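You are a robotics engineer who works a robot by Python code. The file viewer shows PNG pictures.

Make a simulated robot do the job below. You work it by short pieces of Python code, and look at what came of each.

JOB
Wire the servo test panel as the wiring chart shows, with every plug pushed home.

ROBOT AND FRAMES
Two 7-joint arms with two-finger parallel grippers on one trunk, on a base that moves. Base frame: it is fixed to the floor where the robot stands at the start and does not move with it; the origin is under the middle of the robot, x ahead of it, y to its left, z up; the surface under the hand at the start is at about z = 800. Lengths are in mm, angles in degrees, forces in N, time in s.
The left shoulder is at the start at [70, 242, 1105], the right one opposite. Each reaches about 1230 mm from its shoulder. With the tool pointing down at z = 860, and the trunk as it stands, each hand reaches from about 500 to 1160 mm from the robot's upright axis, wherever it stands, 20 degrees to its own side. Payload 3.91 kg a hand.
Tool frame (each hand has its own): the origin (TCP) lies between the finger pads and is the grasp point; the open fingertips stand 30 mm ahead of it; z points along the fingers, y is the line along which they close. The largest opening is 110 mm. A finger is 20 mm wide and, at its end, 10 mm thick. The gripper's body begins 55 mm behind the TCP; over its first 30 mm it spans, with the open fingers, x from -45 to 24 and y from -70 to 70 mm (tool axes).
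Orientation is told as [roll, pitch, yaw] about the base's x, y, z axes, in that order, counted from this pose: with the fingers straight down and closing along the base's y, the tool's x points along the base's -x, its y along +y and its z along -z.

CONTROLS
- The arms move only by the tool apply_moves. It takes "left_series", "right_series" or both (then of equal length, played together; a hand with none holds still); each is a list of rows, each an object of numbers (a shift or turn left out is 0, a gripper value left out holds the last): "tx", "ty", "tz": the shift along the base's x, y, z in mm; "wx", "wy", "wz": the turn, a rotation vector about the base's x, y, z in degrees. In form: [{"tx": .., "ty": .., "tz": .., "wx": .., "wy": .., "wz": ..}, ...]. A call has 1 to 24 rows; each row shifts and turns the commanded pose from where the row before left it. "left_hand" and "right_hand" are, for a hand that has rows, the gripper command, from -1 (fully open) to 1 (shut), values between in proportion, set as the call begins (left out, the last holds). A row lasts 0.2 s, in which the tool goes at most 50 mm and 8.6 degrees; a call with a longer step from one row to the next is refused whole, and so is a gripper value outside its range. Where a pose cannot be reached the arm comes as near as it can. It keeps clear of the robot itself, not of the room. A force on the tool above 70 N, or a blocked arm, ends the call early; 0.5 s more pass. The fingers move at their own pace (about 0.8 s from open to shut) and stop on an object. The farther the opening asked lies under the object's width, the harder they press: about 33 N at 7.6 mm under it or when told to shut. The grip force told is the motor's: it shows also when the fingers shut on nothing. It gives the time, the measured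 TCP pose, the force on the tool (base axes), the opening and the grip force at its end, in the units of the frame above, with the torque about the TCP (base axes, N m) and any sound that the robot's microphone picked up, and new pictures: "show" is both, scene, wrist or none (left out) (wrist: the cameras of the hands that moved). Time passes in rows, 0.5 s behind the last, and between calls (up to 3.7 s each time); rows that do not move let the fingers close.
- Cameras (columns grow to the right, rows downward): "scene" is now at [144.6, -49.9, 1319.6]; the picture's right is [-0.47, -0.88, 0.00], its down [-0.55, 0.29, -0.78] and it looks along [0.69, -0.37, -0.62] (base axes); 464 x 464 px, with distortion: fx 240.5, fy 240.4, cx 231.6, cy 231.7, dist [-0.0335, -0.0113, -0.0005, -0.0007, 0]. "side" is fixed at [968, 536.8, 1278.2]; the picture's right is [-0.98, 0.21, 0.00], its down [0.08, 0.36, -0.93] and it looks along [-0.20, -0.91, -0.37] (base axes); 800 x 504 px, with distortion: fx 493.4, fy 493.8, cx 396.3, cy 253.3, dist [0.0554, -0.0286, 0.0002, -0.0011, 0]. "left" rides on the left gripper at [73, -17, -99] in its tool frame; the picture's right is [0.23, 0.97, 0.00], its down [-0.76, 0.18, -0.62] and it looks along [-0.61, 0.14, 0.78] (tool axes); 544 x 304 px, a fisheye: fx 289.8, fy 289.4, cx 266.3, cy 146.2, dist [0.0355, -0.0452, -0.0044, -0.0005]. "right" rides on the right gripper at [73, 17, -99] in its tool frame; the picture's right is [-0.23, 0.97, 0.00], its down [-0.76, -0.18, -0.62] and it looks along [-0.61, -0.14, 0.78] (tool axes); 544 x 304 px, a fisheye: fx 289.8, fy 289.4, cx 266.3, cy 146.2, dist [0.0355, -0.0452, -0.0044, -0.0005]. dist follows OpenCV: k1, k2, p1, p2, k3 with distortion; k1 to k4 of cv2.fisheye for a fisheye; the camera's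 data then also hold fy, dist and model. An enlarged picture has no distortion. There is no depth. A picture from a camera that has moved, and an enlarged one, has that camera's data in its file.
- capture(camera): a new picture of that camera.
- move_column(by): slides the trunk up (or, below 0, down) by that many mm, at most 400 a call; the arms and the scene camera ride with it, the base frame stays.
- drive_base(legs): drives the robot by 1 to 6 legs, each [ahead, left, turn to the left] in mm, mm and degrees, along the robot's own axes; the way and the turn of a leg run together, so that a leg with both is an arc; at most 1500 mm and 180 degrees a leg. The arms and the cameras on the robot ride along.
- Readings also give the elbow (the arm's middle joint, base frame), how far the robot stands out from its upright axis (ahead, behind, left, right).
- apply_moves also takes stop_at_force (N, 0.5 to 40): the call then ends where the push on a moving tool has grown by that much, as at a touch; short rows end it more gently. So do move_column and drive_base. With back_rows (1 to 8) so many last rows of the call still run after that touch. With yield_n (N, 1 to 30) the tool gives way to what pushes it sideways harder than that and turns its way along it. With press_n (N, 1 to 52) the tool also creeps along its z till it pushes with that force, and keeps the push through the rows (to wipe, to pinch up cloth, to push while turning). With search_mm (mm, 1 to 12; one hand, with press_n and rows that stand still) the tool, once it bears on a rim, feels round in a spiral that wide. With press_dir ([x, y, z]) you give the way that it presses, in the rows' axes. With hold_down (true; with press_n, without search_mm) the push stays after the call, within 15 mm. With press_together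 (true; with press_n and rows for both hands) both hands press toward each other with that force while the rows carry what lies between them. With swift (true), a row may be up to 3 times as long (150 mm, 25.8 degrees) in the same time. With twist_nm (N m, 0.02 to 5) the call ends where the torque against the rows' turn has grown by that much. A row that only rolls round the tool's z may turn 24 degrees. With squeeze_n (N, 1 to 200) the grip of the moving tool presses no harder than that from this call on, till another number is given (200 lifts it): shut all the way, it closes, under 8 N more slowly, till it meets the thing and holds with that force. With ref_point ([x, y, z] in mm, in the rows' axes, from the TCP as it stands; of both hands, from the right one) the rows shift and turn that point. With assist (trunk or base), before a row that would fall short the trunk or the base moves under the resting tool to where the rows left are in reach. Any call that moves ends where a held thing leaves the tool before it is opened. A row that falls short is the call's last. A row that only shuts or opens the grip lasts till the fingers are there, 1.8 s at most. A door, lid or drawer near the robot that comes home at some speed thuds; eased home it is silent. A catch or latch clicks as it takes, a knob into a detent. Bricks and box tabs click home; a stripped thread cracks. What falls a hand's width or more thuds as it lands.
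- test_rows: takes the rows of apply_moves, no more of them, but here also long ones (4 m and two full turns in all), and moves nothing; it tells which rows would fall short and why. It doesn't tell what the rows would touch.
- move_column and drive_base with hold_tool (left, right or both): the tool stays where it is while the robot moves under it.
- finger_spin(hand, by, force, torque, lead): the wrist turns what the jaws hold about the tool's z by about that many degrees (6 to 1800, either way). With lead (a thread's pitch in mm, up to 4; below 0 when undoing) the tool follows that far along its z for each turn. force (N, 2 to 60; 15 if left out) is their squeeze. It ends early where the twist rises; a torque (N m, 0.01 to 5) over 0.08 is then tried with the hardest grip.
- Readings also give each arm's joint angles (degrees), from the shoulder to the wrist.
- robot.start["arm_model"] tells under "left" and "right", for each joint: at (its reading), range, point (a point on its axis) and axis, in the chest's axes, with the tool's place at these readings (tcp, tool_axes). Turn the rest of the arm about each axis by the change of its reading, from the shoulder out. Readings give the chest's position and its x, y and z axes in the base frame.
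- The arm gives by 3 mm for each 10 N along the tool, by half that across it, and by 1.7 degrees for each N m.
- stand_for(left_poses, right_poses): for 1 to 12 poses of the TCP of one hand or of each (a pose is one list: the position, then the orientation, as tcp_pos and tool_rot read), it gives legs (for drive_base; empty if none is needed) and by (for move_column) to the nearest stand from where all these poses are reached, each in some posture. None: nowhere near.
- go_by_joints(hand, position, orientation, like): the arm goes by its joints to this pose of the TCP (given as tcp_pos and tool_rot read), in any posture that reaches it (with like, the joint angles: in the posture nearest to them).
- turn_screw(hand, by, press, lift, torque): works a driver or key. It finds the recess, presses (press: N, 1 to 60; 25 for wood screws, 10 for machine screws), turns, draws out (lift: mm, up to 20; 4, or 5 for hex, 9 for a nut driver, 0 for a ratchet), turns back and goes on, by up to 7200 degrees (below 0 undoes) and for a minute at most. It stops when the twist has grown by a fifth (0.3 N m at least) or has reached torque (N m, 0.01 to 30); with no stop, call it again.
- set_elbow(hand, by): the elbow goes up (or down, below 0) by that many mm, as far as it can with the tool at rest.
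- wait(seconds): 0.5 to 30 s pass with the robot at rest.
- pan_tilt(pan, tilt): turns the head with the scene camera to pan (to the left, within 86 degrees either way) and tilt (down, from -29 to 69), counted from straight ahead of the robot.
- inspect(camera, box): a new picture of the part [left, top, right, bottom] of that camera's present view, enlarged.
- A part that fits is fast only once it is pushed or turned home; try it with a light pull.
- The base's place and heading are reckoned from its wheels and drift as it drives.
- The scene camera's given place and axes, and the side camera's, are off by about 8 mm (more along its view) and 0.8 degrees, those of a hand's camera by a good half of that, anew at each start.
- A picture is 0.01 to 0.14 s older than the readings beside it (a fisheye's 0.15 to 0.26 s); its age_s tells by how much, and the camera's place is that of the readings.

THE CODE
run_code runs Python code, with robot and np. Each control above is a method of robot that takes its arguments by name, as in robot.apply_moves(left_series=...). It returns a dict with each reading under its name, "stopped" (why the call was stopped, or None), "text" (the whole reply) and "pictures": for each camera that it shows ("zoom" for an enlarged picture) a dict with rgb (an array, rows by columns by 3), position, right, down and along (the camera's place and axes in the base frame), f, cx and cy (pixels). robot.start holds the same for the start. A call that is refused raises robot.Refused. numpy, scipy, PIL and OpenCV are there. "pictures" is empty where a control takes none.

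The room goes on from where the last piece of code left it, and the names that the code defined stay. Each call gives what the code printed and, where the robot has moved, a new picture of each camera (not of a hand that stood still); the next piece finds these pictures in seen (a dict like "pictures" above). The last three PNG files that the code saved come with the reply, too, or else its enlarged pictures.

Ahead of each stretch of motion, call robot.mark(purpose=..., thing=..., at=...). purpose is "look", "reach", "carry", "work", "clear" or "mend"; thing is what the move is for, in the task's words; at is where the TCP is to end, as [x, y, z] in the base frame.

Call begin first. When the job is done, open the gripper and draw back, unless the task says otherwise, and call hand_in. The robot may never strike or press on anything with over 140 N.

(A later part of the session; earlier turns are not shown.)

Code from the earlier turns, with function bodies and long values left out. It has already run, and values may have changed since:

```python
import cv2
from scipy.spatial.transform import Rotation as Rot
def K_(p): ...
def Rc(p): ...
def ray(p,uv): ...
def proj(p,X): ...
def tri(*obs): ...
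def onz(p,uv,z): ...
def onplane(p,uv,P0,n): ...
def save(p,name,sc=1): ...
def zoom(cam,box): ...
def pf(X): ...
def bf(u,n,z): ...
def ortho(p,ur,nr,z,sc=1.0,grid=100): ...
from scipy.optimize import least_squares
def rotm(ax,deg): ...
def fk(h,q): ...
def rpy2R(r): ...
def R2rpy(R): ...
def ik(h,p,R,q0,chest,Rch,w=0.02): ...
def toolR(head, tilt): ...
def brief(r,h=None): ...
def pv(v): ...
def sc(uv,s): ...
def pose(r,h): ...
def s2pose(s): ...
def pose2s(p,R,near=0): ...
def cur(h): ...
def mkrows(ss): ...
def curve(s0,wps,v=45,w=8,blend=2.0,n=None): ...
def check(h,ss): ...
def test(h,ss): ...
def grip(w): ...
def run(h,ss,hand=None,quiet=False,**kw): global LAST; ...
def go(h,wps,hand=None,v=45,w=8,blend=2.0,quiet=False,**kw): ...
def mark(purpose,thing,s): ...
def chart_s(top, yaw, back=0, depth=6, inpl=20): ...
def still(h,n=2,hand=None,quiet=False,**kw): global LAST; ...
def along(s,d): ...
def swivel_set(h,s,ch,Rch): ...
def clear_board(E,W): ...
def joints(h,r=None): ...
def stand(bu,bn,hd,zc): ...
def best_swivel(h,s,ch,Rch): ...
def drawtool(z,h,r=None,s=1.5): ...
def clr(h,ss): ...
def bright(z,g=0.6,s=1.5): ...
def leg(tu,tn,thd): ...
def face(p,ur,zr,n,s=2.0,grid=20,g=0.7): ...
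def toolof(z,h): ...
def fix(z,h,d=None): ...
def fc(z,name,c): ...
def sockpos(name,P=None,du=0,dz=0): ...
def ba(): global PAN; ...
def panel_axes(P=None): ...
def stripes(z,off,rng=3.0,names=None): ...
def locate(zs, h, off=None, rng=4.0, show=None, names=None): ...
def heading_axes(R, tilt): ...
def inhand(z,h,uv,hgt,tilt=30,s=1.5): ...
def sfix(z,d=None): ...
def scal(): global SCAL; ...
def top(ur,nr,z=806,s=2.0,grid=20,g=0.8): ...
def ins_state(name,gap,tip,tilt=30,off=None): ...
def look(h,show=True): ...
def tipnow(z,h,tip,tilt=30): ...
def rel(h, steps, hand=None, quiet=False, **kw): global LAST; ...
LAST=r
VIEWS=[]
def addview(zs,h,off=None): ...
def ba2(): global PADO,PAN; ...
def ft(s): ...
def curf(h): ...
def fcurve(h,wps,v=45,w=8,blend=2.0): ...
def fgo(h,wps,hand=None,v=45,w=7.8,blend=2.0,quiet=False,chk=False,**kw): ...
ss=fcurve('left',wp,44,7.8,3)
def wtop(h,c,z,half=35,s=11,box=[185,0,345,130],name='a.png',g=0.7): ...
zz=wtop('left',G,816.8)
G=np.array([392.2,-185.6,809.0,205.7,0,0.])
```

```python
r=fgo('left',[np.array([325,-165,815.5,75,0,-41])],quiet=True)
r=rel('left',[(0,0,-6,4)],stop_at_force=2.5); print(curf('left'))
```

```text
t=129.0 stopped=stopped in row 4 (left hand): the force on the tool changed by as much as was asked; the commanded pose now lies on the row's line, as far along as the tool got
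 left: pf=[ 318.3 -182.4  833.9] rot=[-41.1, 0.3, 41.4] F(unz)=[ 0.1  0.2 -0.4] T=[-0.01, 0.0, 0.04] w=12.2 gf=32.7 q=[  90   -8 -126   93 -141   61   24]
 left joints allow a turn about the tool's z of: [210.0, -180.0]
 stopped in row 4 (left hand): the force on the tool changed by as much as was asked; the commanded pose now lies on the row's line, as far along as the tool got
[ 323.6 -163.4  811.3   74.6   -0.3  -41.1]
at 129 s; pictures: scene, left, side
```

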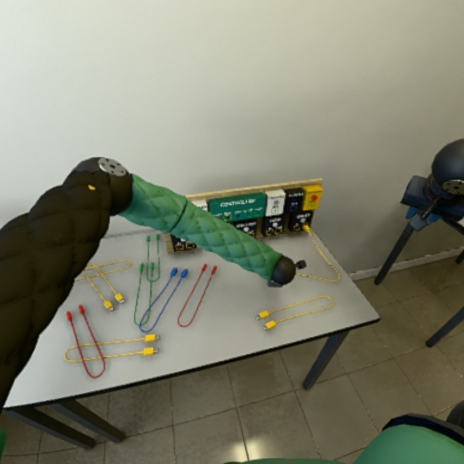

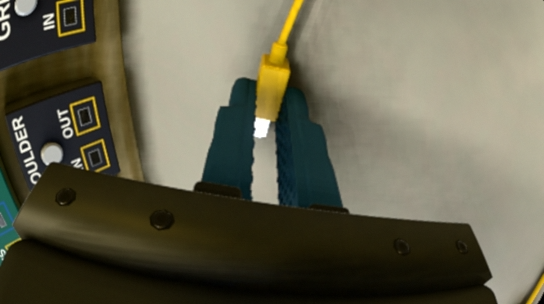

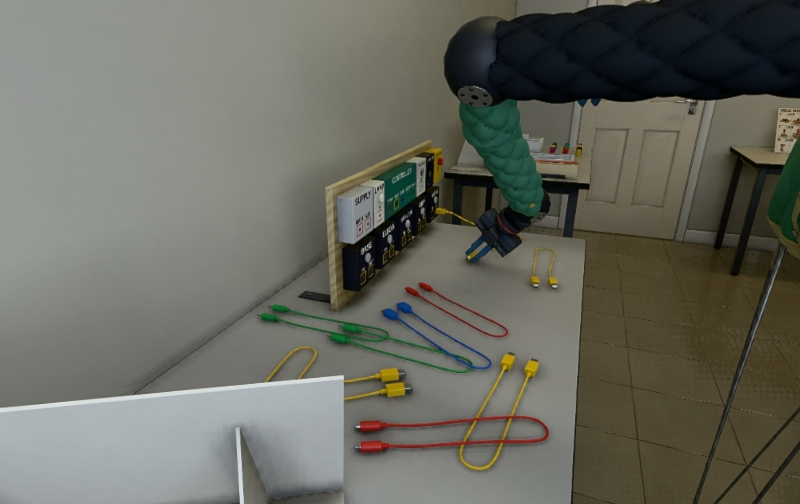

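```python
VL1=[zoom('left',[0,0,150,190])]; save(bright(VL1[0],0.7),'a.png'); off,ob=locate(VL1,'left',rng=5)
r=still('left',1,hand=grip(16.5),quiet=True)
s=curf('left'); d=np.array([-0.26,-0.966,0,0,0,0])
r=fgo('left',[np.r_[s+d*18+np.array([0,0,0.5,0,0,0]),5],np.r_[s+d*34+np.array([0,0,10,0,0,0]),10],np.array([335,-195,850,75,15,-20]),np.array([335,-182,855,75,30,0])],blend=1.5)
zz=wtop('left',[322,-175],812,name='b.png'); save(zoom('side',[445,235,505,275]),'c.png')
```

```text
locate off(u,n,z) [0.25, 3.53, 1.55] n 113 good 113 rms 0.12 {'SHOULDERIN': 25, 'SHOULDEROUT': 28, 'GRIPIN': 28, 'GRIPOUT': 17, 'STOP': 13, 'TOUCH': 2}
t=133.3 stopped=None
 left: pf=[ 348.8 -185.9  880.3] rot=[0.1, -29.6, 41.9] F(unz)=[ 0.5  0.7 -0.2] T=[0.03, -0.02, -0.01] w=16.7 gf=0.0 q=[  86  -19 -116   66  -93   94  -19]
 left joints allow a turn about the tool's z of: [150.0, -190.0]
at 133 s; pictures: scene, left, side, a.png, b.png, c.png
```

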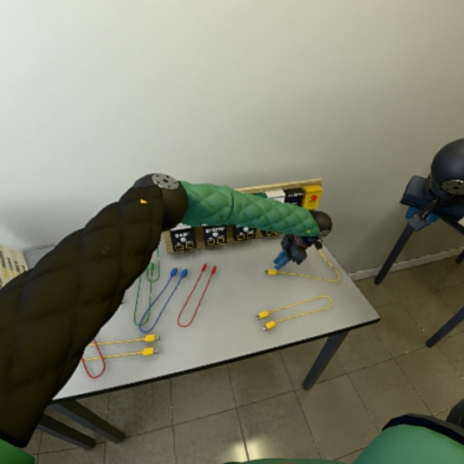

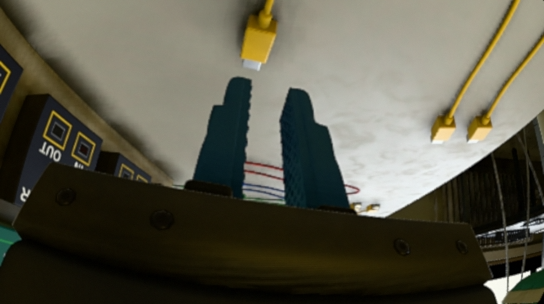

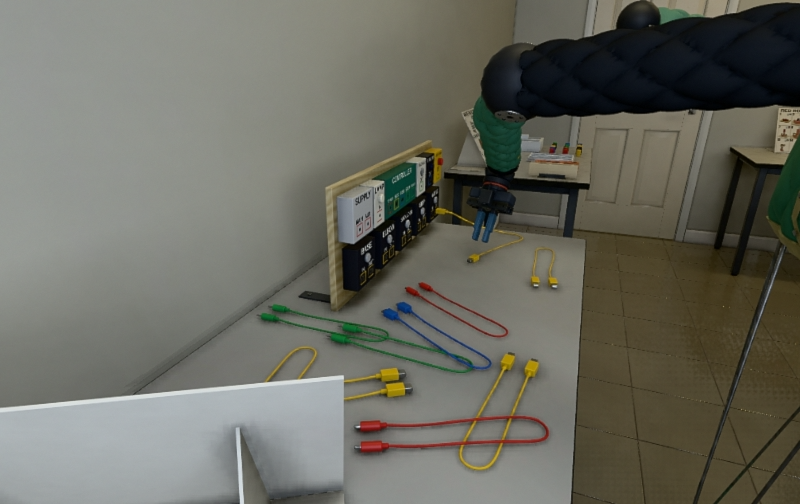

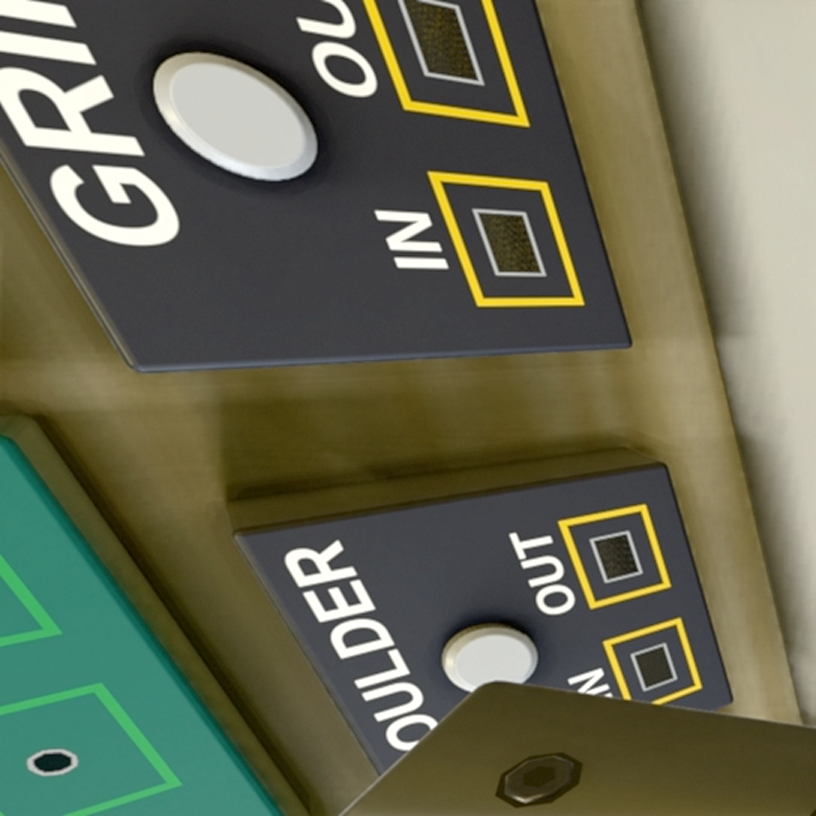

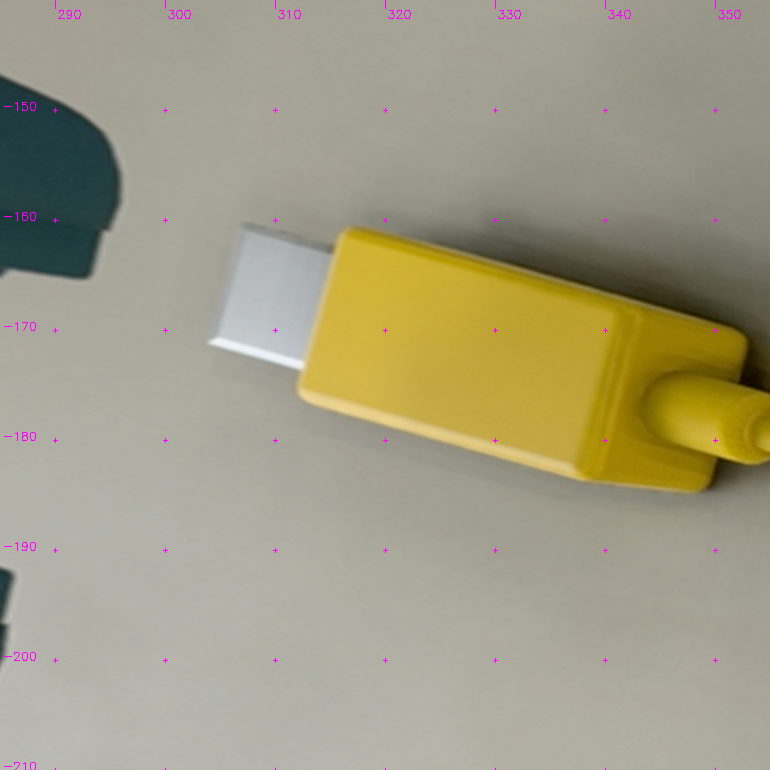

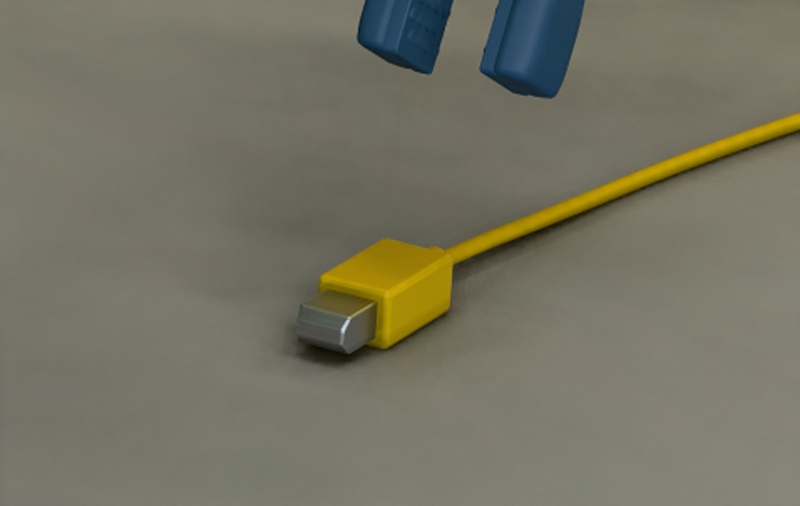

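```python
addview(VL1,'left',off); ba2()
def hv(hd): a=np.radians(hd); return np.array([-np.sin(a),np.cos(a)])
def gstate(sh,hd,back=13,tilt=30,clear=0.7):
    c=np.array(sh,float)-hv(hd)*back; return np.array([c[0],c[1],800+10*np.sin(np.radians(tilt))+clear,hd,tilt,0])
INH={}
def pick(h,sh,hd,thing,back=13,w=28,tilt=30,hgt=6,clear=0.7):
    G=gstate(sh,hd,back,tilt,clear); mark('reach',thing,ft(G))
    r=fgo(h,[np.r_[G+np.array([0,0,14,0,0,0]),22],np.r_[G,8]],hand=grip(w),blend=1.5,quiet=True)
    r=still(h,1,hand=1); z=zoom(h,[215,50,315,150]); p,R=toolof(z,h)
    zc=(p[2]+LAST[h+'_tcp_pos'][2])/2; tl=pose2s(p,R)[4]; INH[h]=dict(z=z,up=800+hgt-zc,tilt=tl); print('axis height',round(800+hgt-zc,1),'tilt',round(tl,1))
    showhand(h,z,800+2*hgt-zc,tl); return r
def showhand(h,z,hg,tl,name='a.png'):
    # view of the held plug, rectified on its top face: forward is up the page
    p,R=toolof(z,h); f,l,up=heading_axes(R,tl); s=14; fs=np.arange(48,-8,-1/s); ls=np.arange(16,-16,-1/s); ll,ff=np.meshgrid(ls,fs)
    X=p+up*hg+ff[...,None]*f+ll[...,None]*l; uv=proj(fix(z,h),X.reshape(-1,3)).reshape(*ll.shape,2).astype(np.float32)
    im=cv2.remap((255*(np.array(z['rgb'])/255.)**0.6).astype(np.uint8),uv[...,0],uv[...,1],cv2.INTER_CUBIC)
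    for a in range(-5,48,5):
        y=int((48-a)*s); cv2.line(im,(0,y),(25,y),(255,0,255),1); cv2.putText(im,str(a),(27,y+4),0,0.45,(255,0,255),1); cv2.line(im,(16*s-4,y),(16*s+4,y),(255,0,255),1)
    for a in(-8,0,8): cv2.line(im,(int((16-a)*s),0),(int((16-a)*s),30),(255,0,255),1)
    save(np.hstack([im,cv2.resize(bright(z,0.6,1),(im.shape[0],im.shape[0]))]),name)
X=[pf(onz(fix(zoom('left',[185,0,345,130]),'left'),proj(zz,bf(u,n,812)),812)) for u,n in[(314,-168.7),(339.5,-176)]]; print(X)
r=pick('left',X[0][:2],74,'yellow cable, second plug')
```

```text
locate off(u,n,z) [0.25, 3.53, 1.55] n 113 good 113 rms 0.12 {'SHOULDERIN': 25, 'SHOULDEROUT': 28, 'GRIPIN': 28, 'GRIPOUT': 17, 'STOP': 13, 'TOUCH': 2}
L [-4.121  0.773  2.68  -0.135  0.241  0.119] R [ 2.716  3.359  3.095  0.175 -0.247  0.758] 
PAN [-11.996  -5.805 859.105   0.019   0.036   1.002   1.      0.993 110.382] pad 1.207867536555075 
sd [0.617 0.506 0.598 0.178 0.235 0.143 0.564 0.499 0.791 0.162 0.226 0.142 0.757 0.971 0.675 0.157 0.13  0.003 0.003 0.004 0.36  0.131] rms 0.24699226474956967
[array([ 314.2, -169. ,  812. ]), array([ 339.6, -176.2,  812. ])]
t=135.4 stopped=None
 left: pf=[ 342.8 -177.6  833.4] rot=[-0.4, -30.5, 40.9] F(unz)=[ 0.5 -0.   1.8] T=[0.0, 0.03, 0.0] w=15.8 gf=33.1 q=[  81  -19 -117   62  -98   93  -21]
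 left_mean force: [-0.44, 0.49, 0.49]
 right_mean force: [-0.06, -0.13, -0.38]
 left joints allow a turn about the tool's z of: [150.0, -210.0]
axis height -27.1 tilt 30.6
at 135 s; pictures: scene, left, side, a.png
```

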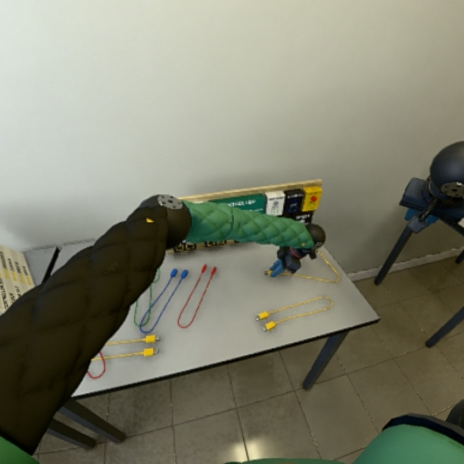

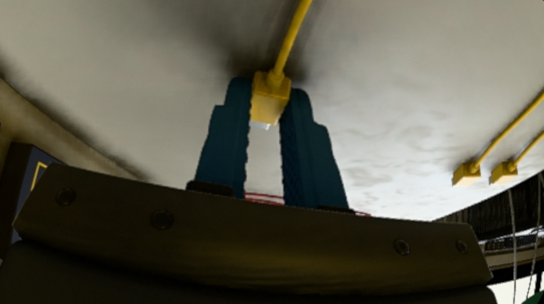

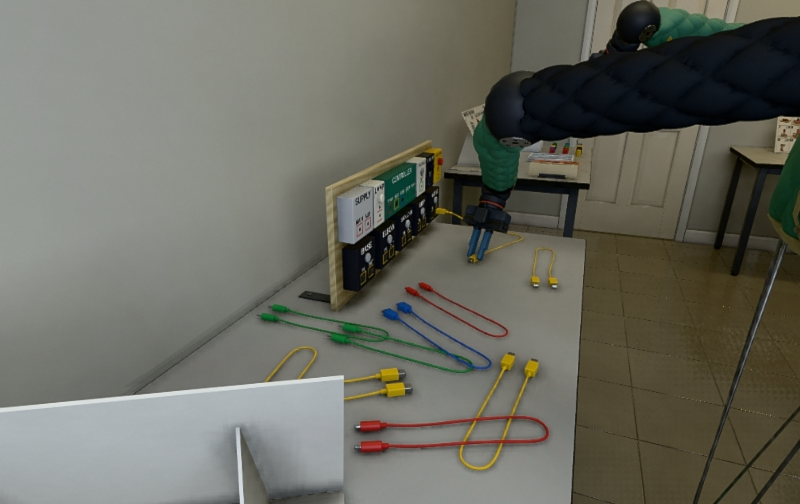

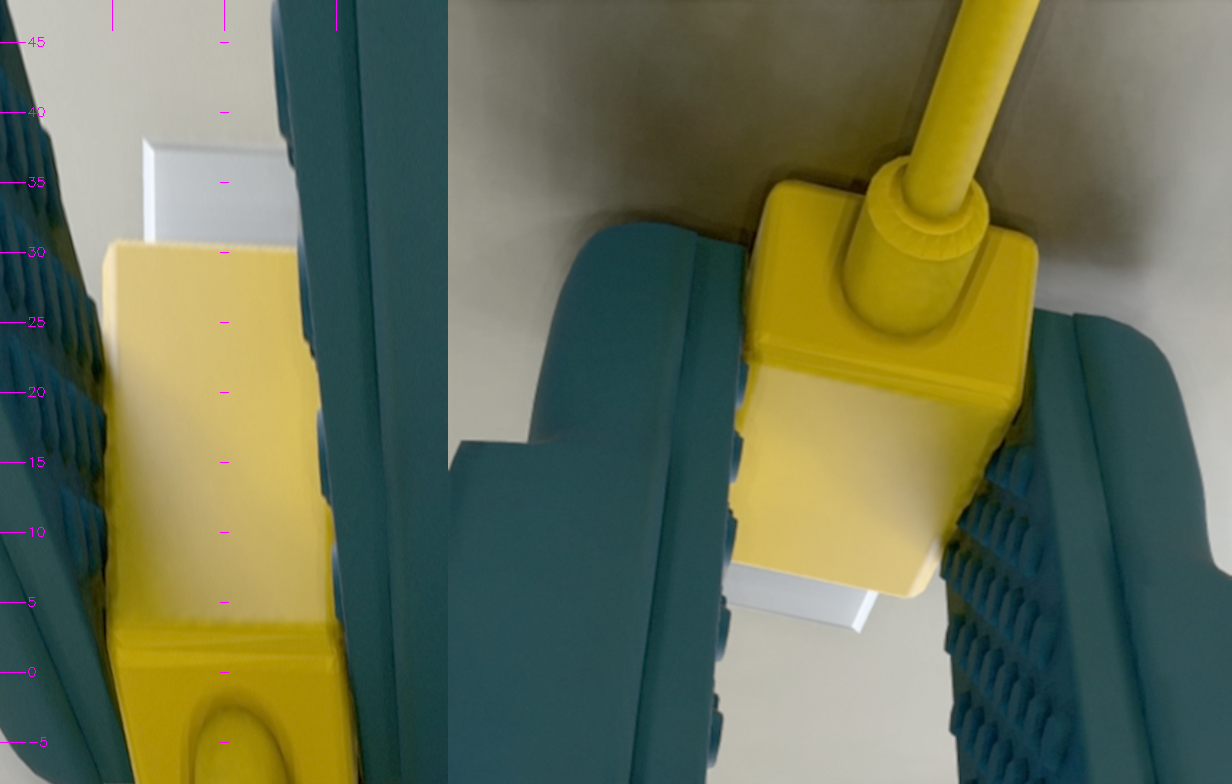

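```python
def settip(h,shoulder,lat=0.,length=12.0): INH[h]['tip']=np.array([shoulder+length,lat,INH[h]['up']]); INH[h]['len']=length
def pre_state(h,name,gap=20): return ins_state(name,gap,INH[h]['tip'],INH[h]['tilt'])
def aim(h,name,add=True,rng=4):
    V=look(h,False); off,ob=locate(V,h,rng=rng)
    if add and ob is not None and len(ob)>30: addview(V,h,off)
    eu,en,ez=panel_axes(); d=sockpos(name)+off-tipnow(V[0],h,INH[h]['tip'],INH[h]['tilt']); d=np.array([d@eu,d@en,d@ez])
    z=zoom(h,[215,50,315,150]); print('socket - tip',d,'tool',pose2s(*toolof(z,h)),'tilt at grip',round(INH[h]['tilt'],1))
    a=bright(INH[h]['z'],0.7,1); b=bright(z,0.7,1); e=cv2.Canny(cv2.GaussianBlur(a,(3,3),0),25,70)>0; b[e]=(255,0,255)
    save(np.hstack([bright(V[0],0.7,1),b]),'a.png'); return d
settip('left',30.3)
pre=pre_state('left','GRIPIN'); mark('carry','yellow cable, plug for GRIP IN',pre_state('left','GRIPIN',-12))
s=cur('left'); wp=[np.r_[s+np.array([0,0,18,-3,0,0]),12],np.array([368,-135,880,15,30.5,0]),np.r_[pre+np.array([0,-25,0,0,0,0]),25],np.r_[pre,12]]
ss=curve(s,wp); check('left',ss); test('left',np.vstack([ss,[pre_state('left','GRIPIN',-15)]]))
r=run('left',ss); d=aim('left','GRIPIN')
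```

```text
ik worst 0.0 min [  80  -20 -121   60 -114   61  -84] max [  90  -15 -117   72  -98   93  -22] elbow end [ -54. -285. 1278.]
 test: every row is in reach
t=138.8 stopped=None
 left: pf=[373.9 -66.2 885.6] rot=[0.2, -30.2, -33.1] F(unz)=[-0.6  0.7 -0.1] T=[0.01, -0.03, 0.01] w=15.8 gf=33.5 q=[  88  -14 -118   69 -115   63  -84]
 left joints allow a turn about the tool's z of: [90.0, -280.0]
locate off(u,n,z) [-0.15, -0.49, -1.0] n 197 good 105 rms 0.25 {'SHOULDEROUT': 39, 'GRIPIN': 11, 'GRIPOUT': 27, 'WRISTIN': 27, 'WRISTOUT': 9, 'BASEIN': 10, 'BASEOUT': 13, 'ELBOWIN': 12, 'ELBOWOUT': 21, 'SHOULDERIN': 28}
locate off(u,n,z) [-0.15, -0.49, -1.0] n 197 good 105 rms 0.25 {'SHOULDEROUT': 39, 'GRIPIN': 11, 'GRIPOUT': 27, 'WRISTIN': 27, 'WRISTOUT': 9, 'BASEIN': 10, 'BASEOUT': 13, 'ELBOWIN': 12, 'ELBOWOUT': 21, 'SHOULDERIN': 28}
socket - tip [ 0.3 17.6  1.5] tool [374.8 -66.  884.    0.2  30.2   0.2] tilt at grip 30.6
at 139 s; pictures: scene, left, side, a.png
```

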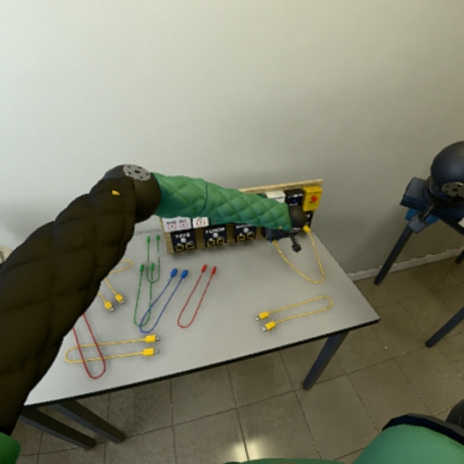

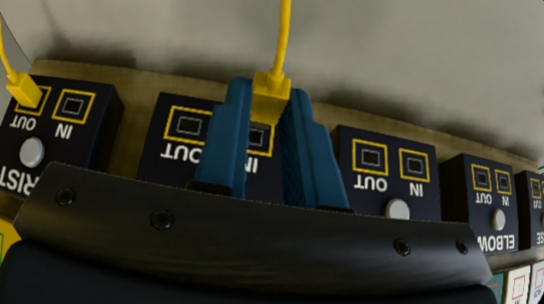

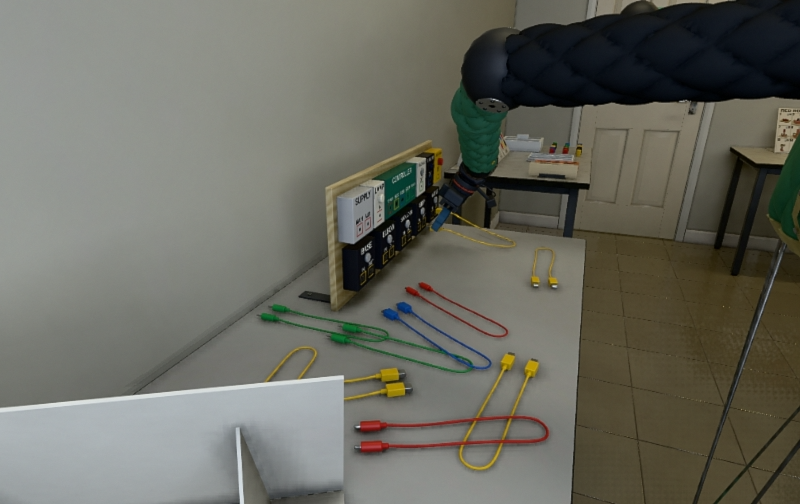

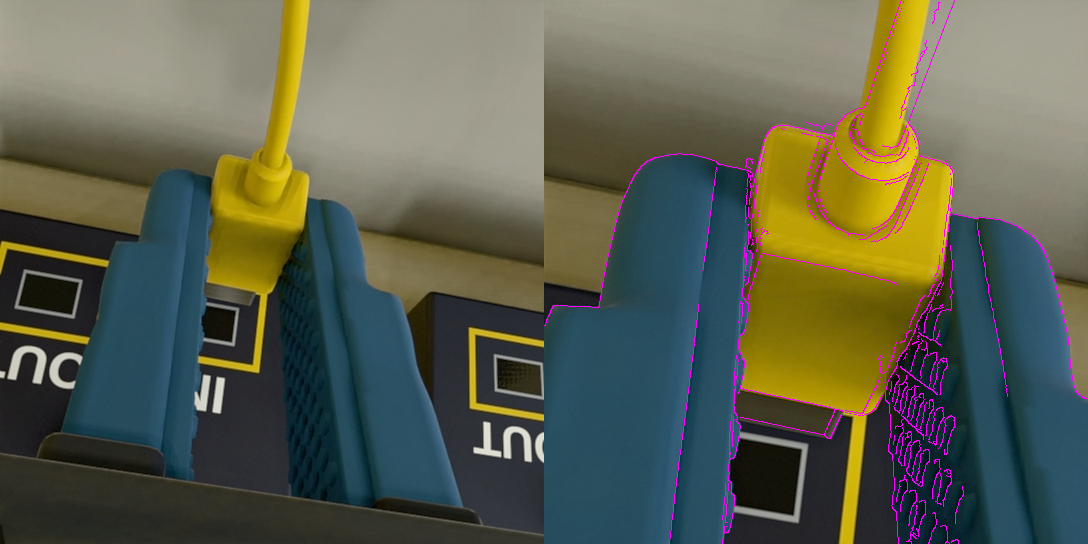

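```python
VIEWS.pop()
def locate(zs,h,off=None,rng=4.0,show=None,names=None,quiet=False):
    zs=[fix(z,h) for z in zs]; off=np.zeros(3) if off is None else np.array(off,float); eu,en,ez=panel_axes(); x=np.r_[off,0,0,0]
    c0=np.array(zs[0]['position'])
    for it,rg in enumerate((rng,3.0,2.0,1.2)):
        Rr=Rot.from_rotvec(np.radians(x[3:])).as_matrix(); z2=[]
        for z in zs:
            o=dict(z); o['right'],o['down'],o['along']=(Rr@Rc(z)).T; z2.append(o)
        ob=[(z,o) for z,zz in zip(zs,z2) for o in stripes(zz,x[:3],rg,names)]
        if len(ob)<6: print('too few stripes',len(ob)); return off,None
        RY=[ray(z,o[3]) for z,o in ob]; o0=np.array([y[0] for y in RY]); D0=np.array([y[1] for y in RY]); B=np.array([o[2] for z,o in ob]); AX=np.array([o[1] for z,o in ob])
        wt=np.clip(170/np.linalg.norm(B-o0,axis=1),0,1)**2
        def res(x):
            D=D0@Rot.from_rotvec(np.radians(x[3:])).as_matrix().T
            X=o0+D*(((B+x[:3]-o0)@en)/(D@en))[:,None]
            return np.r_[np.einsum('ij,ij->i',X-B-x[:3],AX)*wt/0.15,x[:3]/8,x[3:]/0.1]
        o=least_squares(res,x,loss='soft_l1' if it<2 else 'cauchy'); x=o.x
    f=o.fun[:-6]*0.15; good=np.abs(f)<0.4
    # express the result as a shift of the panel near the fingertips (undo the small turn of the camera)
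    p,R=toolof(zs[0],h); Q=p+R[:,2]*40; Rr=Rot.from_rotvec(np.radians(x[3:])).as_matrix(); off=Rr.T@(Q+x[:3]-c0)+c0-Q
    if not quiet: print('locate off',np.round(pv(off),2).tolist(),'turn',np.round(x[3:],2).tolist(),'n',len(ob),'good',good.sum(),'rms %.2f'%np.sqrt(np.mean(f[good]**2)),sorted(set(o_[0] for z,o_ in ob)))
    return off,[(z,o_) for (z,o_),g_ in zip(ob,good) if g_]
V=look('left',False); addview(V,'left'); ba2()
print(inhand(INH['left']['z'],'left',(( 830-448)*544/784*1.5,585*544/784*1.5),INH['left']['up']+6,INH['left']['tilt']))
showhand('left',INH['left']['z'],INH['left']['up']+6,INH['left']['tilt'],'b.png')
d=aim('left','GRIPIN',add=False)
```

```text
locate off [0.46, 0.38, -1.19] turn [0.11, 0.29, -0.63] n 264 good 263 rms 0.03 ['BASEIN', 'BASEOUT', 'ELBOWIN', 'ELBOWOUT', 'GRIPIN', 'GRIPOUT', 'SHOULDERIN', 'SHOULDEROUT', 'WRISTIN', 'WRISTOUT']
L [-4.058  1.318  2.614  0.006  0.23   0.28 ] R [ 2.442  2.757  3.624  0.041 -0.244  0.598] 
PAN [-11.581  -6.4   859.035   0.242  -0.003   1.      0.999   0.991 110.209] pad 1.1529478716266977 
sd [0.452 0.377 0.556 0.126 0.149 0.124 0.529 0.423 0.737 0.13  0.208 0.13  0.638 0.859 0.547 0.133 0.099 0.003 0.003 0.003 0.32  0.129] rms 0.2408285951942564
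[ 31.2   2.2 -21.1]
locate off [0.1, 0.39, -1.06] turn [0.33, 0.48, -0.2] n 264 good 263 rms 0.03 ['BASEIN', 'BASEOUT', 'ELBOWIN', 'ELBOWOUT', 'GRIPIN', 'GRIPOUT', 'SHOULDERIN', 'SHOULDEROUT', 'WRISTIN', 'WRISTOUT']
socket - tip [ 0.9 18.2  1.3] tool [374.8 -66.  884.    0.2  30.2   0.2] tilt at grip 30.6
at 139 s; pictures: b.png, a.png
```

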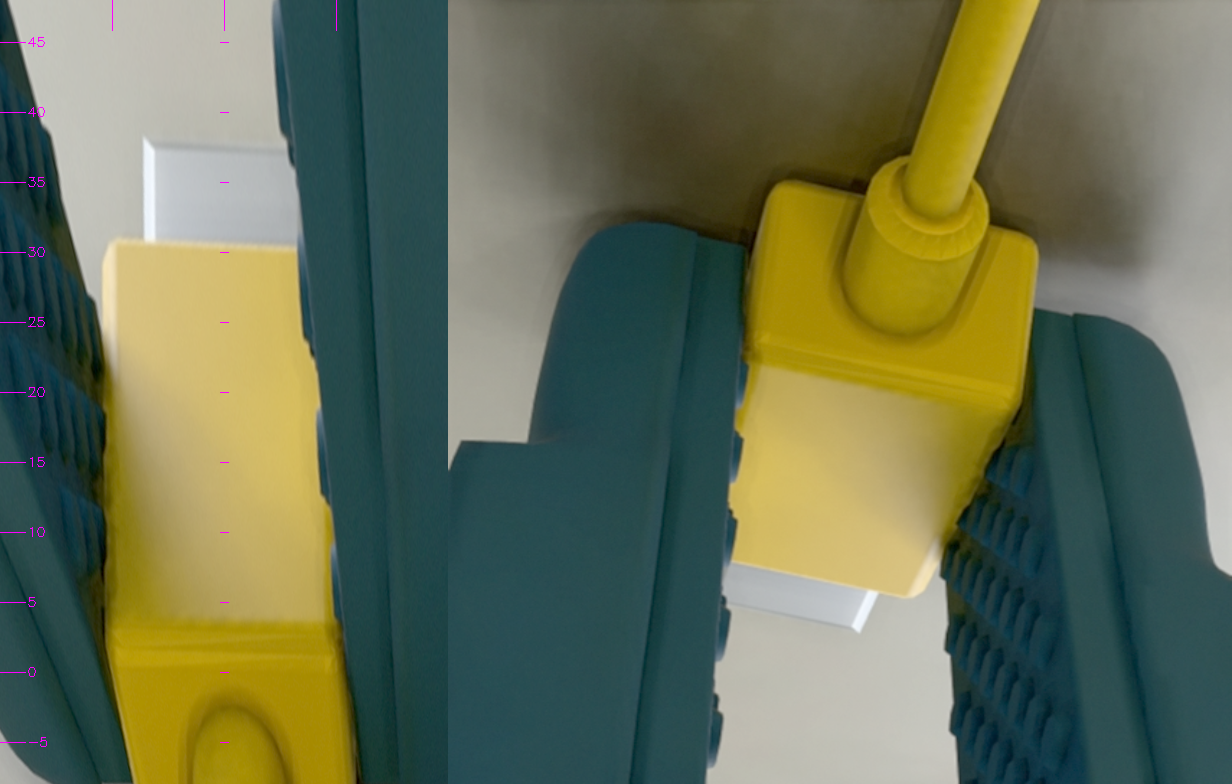

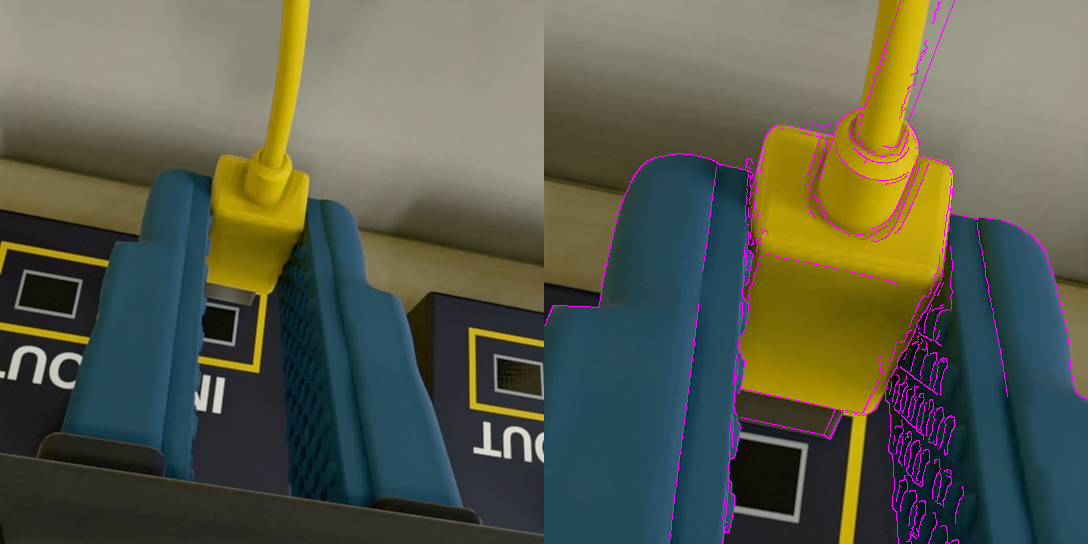

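```python
def push(h,name,d,thing,stop=12,over=4.0):
    mark('work',thing,pre_state(h,name,-INH[h]['len'])); rest=4+INH[h]['len']+over
    r=rel(h,[(d[0]*0.6,(d[1]-4)*0.3,d[2]*0.6,1),(d[0]*0.4,(d[1]-4)*0.7,d[2]*0.4,2),(0,rest,0,int(round(rest/2)))],stop_at_force=stop)
    return aim(h,name,add=False)
d=push('left','GRIPIN',d,'yellow cable, plug into GRIP IN')
```

```text
t=141.8 stopped=None
 left: pf=[376.2 -37.1 887.3] rot=[0.3, -29.6, -33.2] F(unz)=[ 0.6 -7.9 -0.4] T=[0.11, 0.19, -0.01] w=15.8 gf=32.6 q=[  87  -14 -117   64 -113   62  -89]
 left joints allow a turn about the tool's z of: [80.0, -280.0]
locate off [-0.06, 0.09, 0.4] turn [0.44, 0.56, -0.15] n 214 good 213 rms 0.04 ['BASEOUT', 'ELBOWIN', 'ELBOWOUT', 'GRIPIN', 'GRIPOUT', 'SHOULDERIN', 'SHOULDEROUT', 'WRISTIN', 'WRISTOUT']
socket - tip [  0.  -11.    0.9] tool [375.3 -36.8 886.2   0.1  29.7   0.2] tilt at grip 30.6
at 142 s; pictures: scene, left, side, a.png
```

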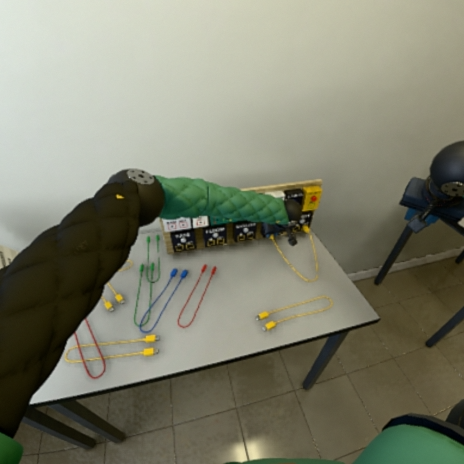

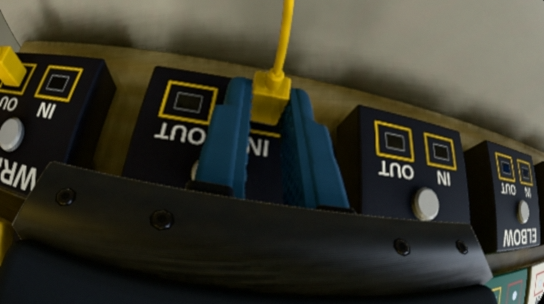

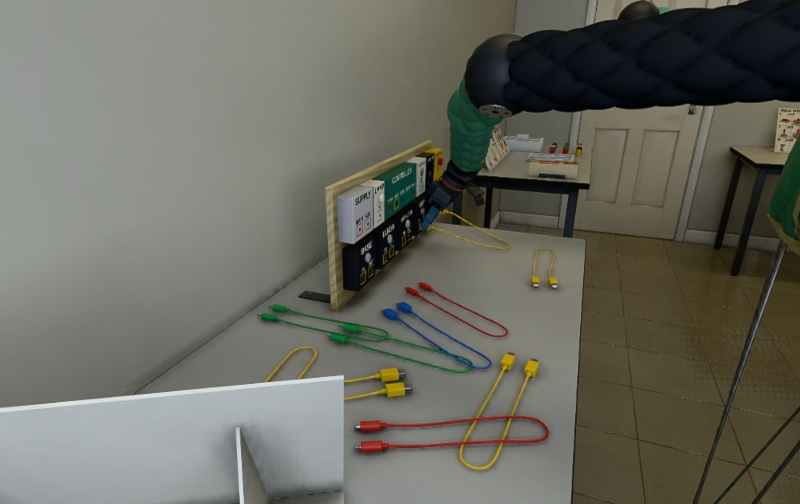

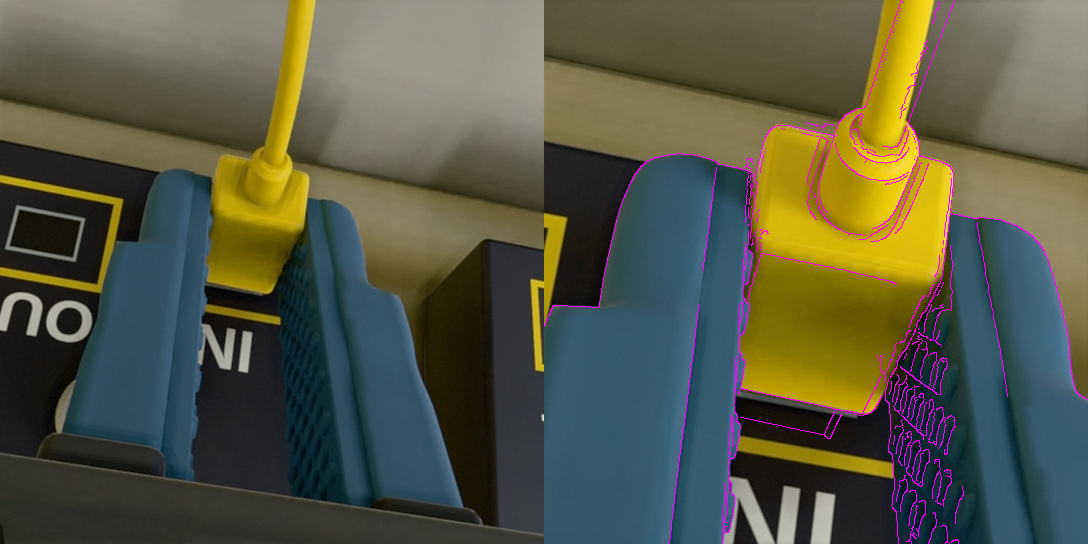

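```python
r=rel('left',[(0,4.5,0,3)],stop_at_force=12); d=aim('left','GRIPIN',add=False)
```

```text
t=142.5 stopped=None
 left: pf=[375.2 -34.6 887.7] rot=[0.3, -29.6, -33.3] F(unz)=[ -2.1 -16.   -1.6] T=[0.27, 0.32, -0.03] w=15.8 gf=33.3 q=[  87  -14 -117   63 -113   62  -89]
 left joints allow a turn about the tool's z of: [80.0, -280.0]
 heard: snap
locate off [0.04, -0.93, -0.32] turn [0.19, 0.29, -0.13] n 210 good 208 rms 0.03 ['BASEOUT', 'ELBOWIN', 'ELBOWOUT', 'GRIPIN', 'GRIPOUT', 'SHOULDERIN', 'SHOULDEROUT', 'WRISTIN', 'WRISTOUT']
socket - tip [  0.  -14.5   1.1] tool [375.3 -34.2 885.5   0.   29.5   0.2] tilt at grip 30.6
at 143 s; pictures: scene, side, a.png
```

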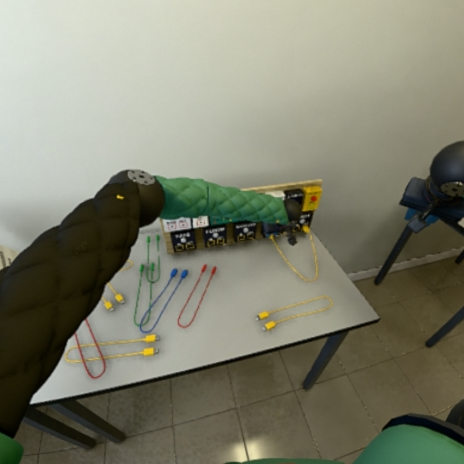

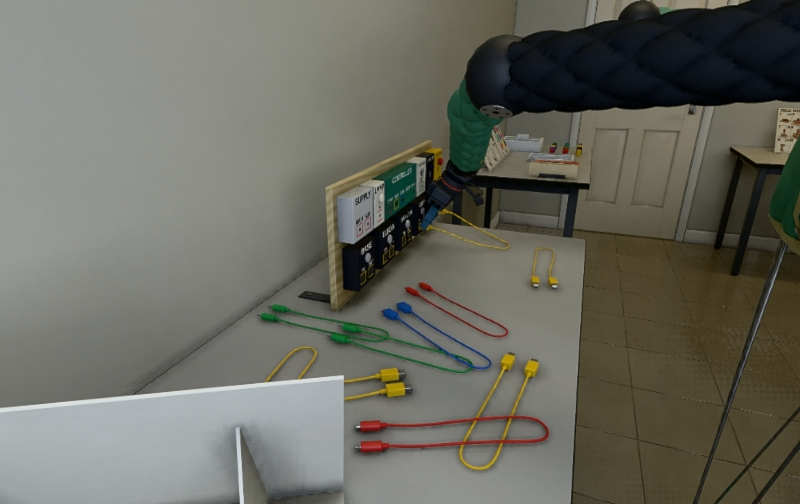

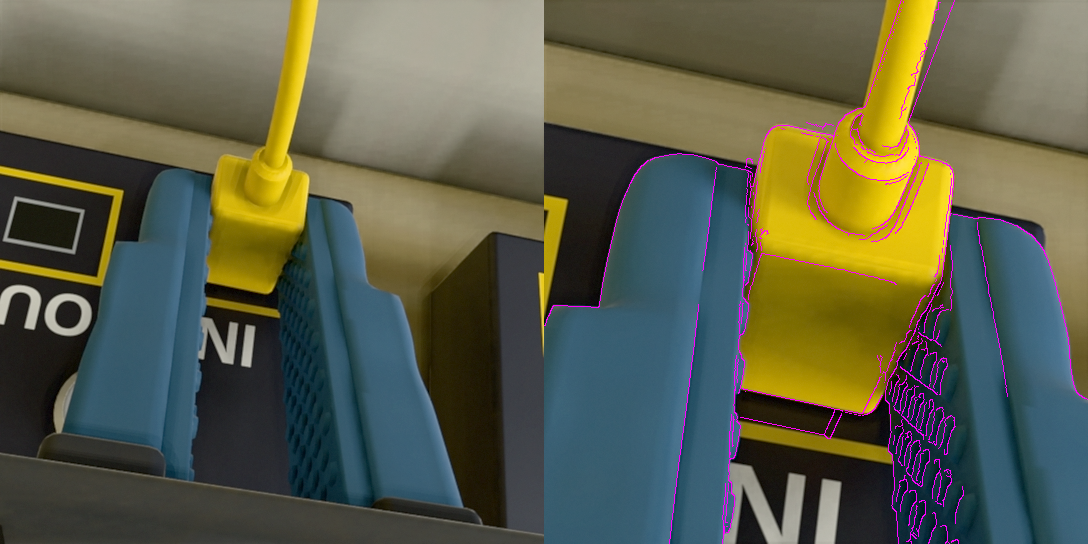

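```python
scal(); save(top((200,330),(-420,-300),812,7,10),'a.png')
```

```text
[-5.37, -0.14, -5.18, 0.33, -0.19, -0.35] 0.34994933903495684
at 143 s; pictures: a.png
```

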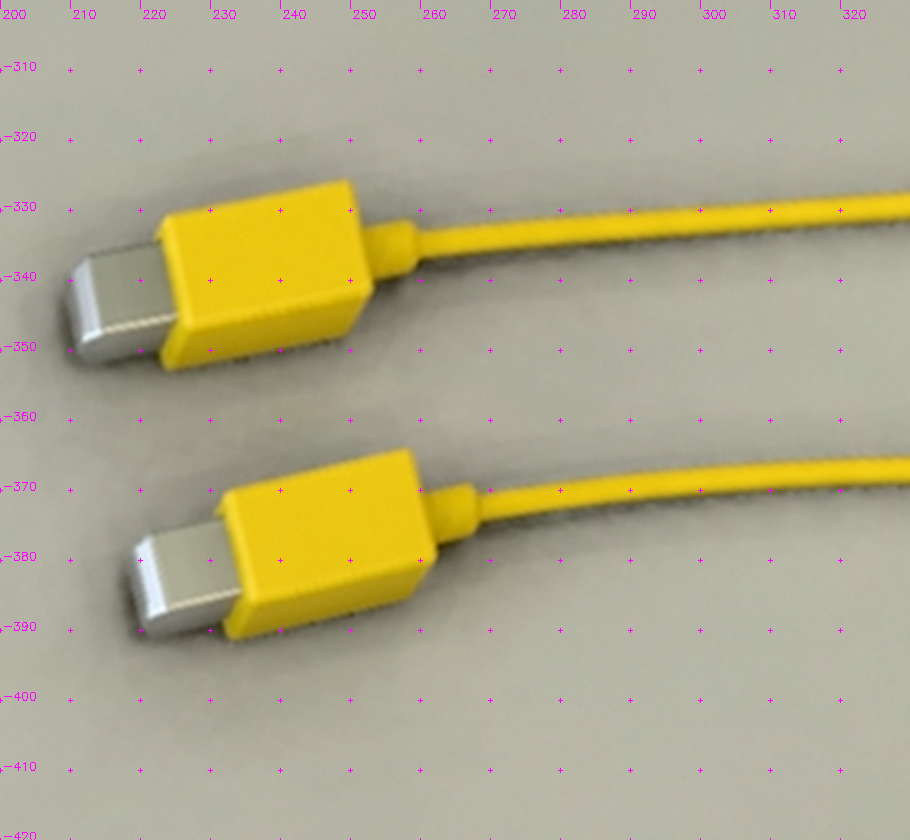

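```python
def release_to(h,wps,thing,nxt,G,relax=6.5,w=28,dz=0):
    s=curf(h); mark('clear',thing,ft(along(s,-50)))
    if relax: rel(h,[(0,-relax,dz,2)],quiet=True)
    ss=fcurve(h,[np.r_[along(s,-22),16],np.r_[along(s,-60)+np.array([0,-8,0,0,0,0]),35]]+wps,44,7.8,2.0)
    ss=np.vstack([ss[:1],ss[:1],ss]); check(h,ss)
    # the first rows let the fingers open and draw back; the rest is the reach for the next thing
    mark('reach',nxt,ft(G)); return run(h,ss,hand=grip(w))
def above(G,dz=48): return np.r_[G+np.array([0,0,dz,0,0,0]),25]
G=gstate((233.6,-378.3),102.5)
r=release_to('left',[np.array([290,-290,920,65,30,0]),above(G)],'yellow cable, plug in GRIP IN','second yellow cable, plug for ELBOW OUT',G)
zz=wtop('left',G,812)
```

```text
ik worst 0.0 min [  80  -15 -117   61 -113   61  -90] max [  92   -8 -109   92  -88  101   25] elbow end [-116. -277. 1201.]
t=148.2 stopped=None
 left: pf=[ 258.9 -372.7  877.3] rot=[-0.2, -30.4, 69.2] F(unz)=[ 0.2 -0.1 -0.3] T=[-0.05, 0.04, 0.01] w=27.9 gf=0.0 q=[  81   -8 -110   94  -88   99   26]
 left joints allow a turn about the tool's z of: [190.0, -150.0]
at 148 s; pictures: scene, left, side, a.png
```

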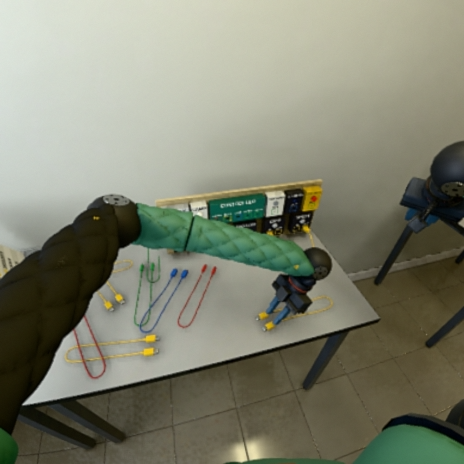

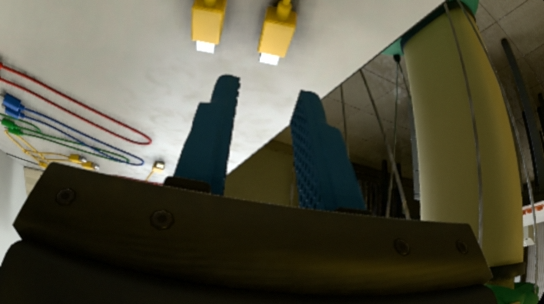

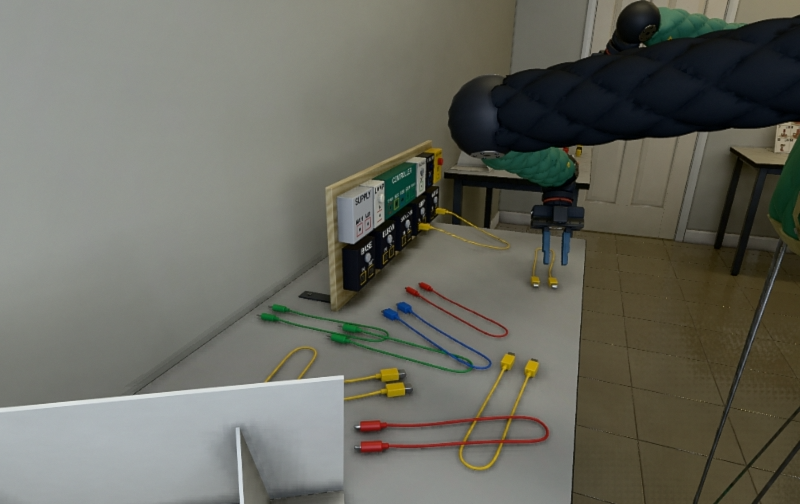

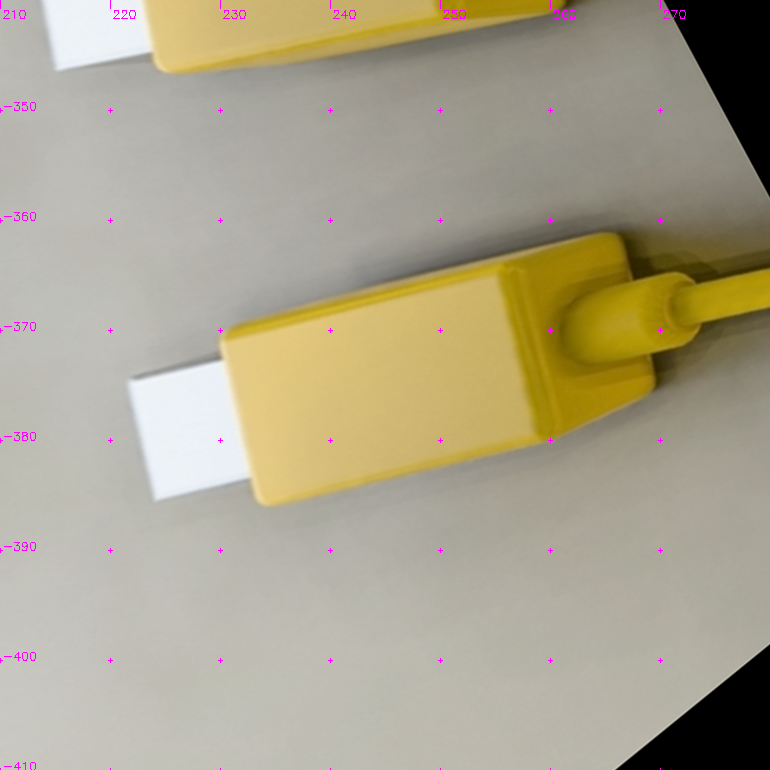

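```python
r=pick('left',(231.8,-378.3),103.3,'second yellow cable, plug for ELBOW OUT')
```

```text
t=150.3 stopped=None
 left: pf=[ 261.  -372.   834.4] rot=[0.4, -29.9, 69.8] F(unz)=[-0.1 -0.4 -0.3] T=[0.01, -0.02, 0.0] w=15.8 gf=32.7 q=[  78   -8 -112   91  -90   97   25]
 left_mean force: [-0.02, 0.46, 0.2]
 right_mean force: [-0.13, -0.1, -0.12]
 left joints allow a turn about the tool's z of: [190.0, -140.0]
axis height -27.8 tilt 29.9
at 150 s; pictures: scene, left, side, a.png
```

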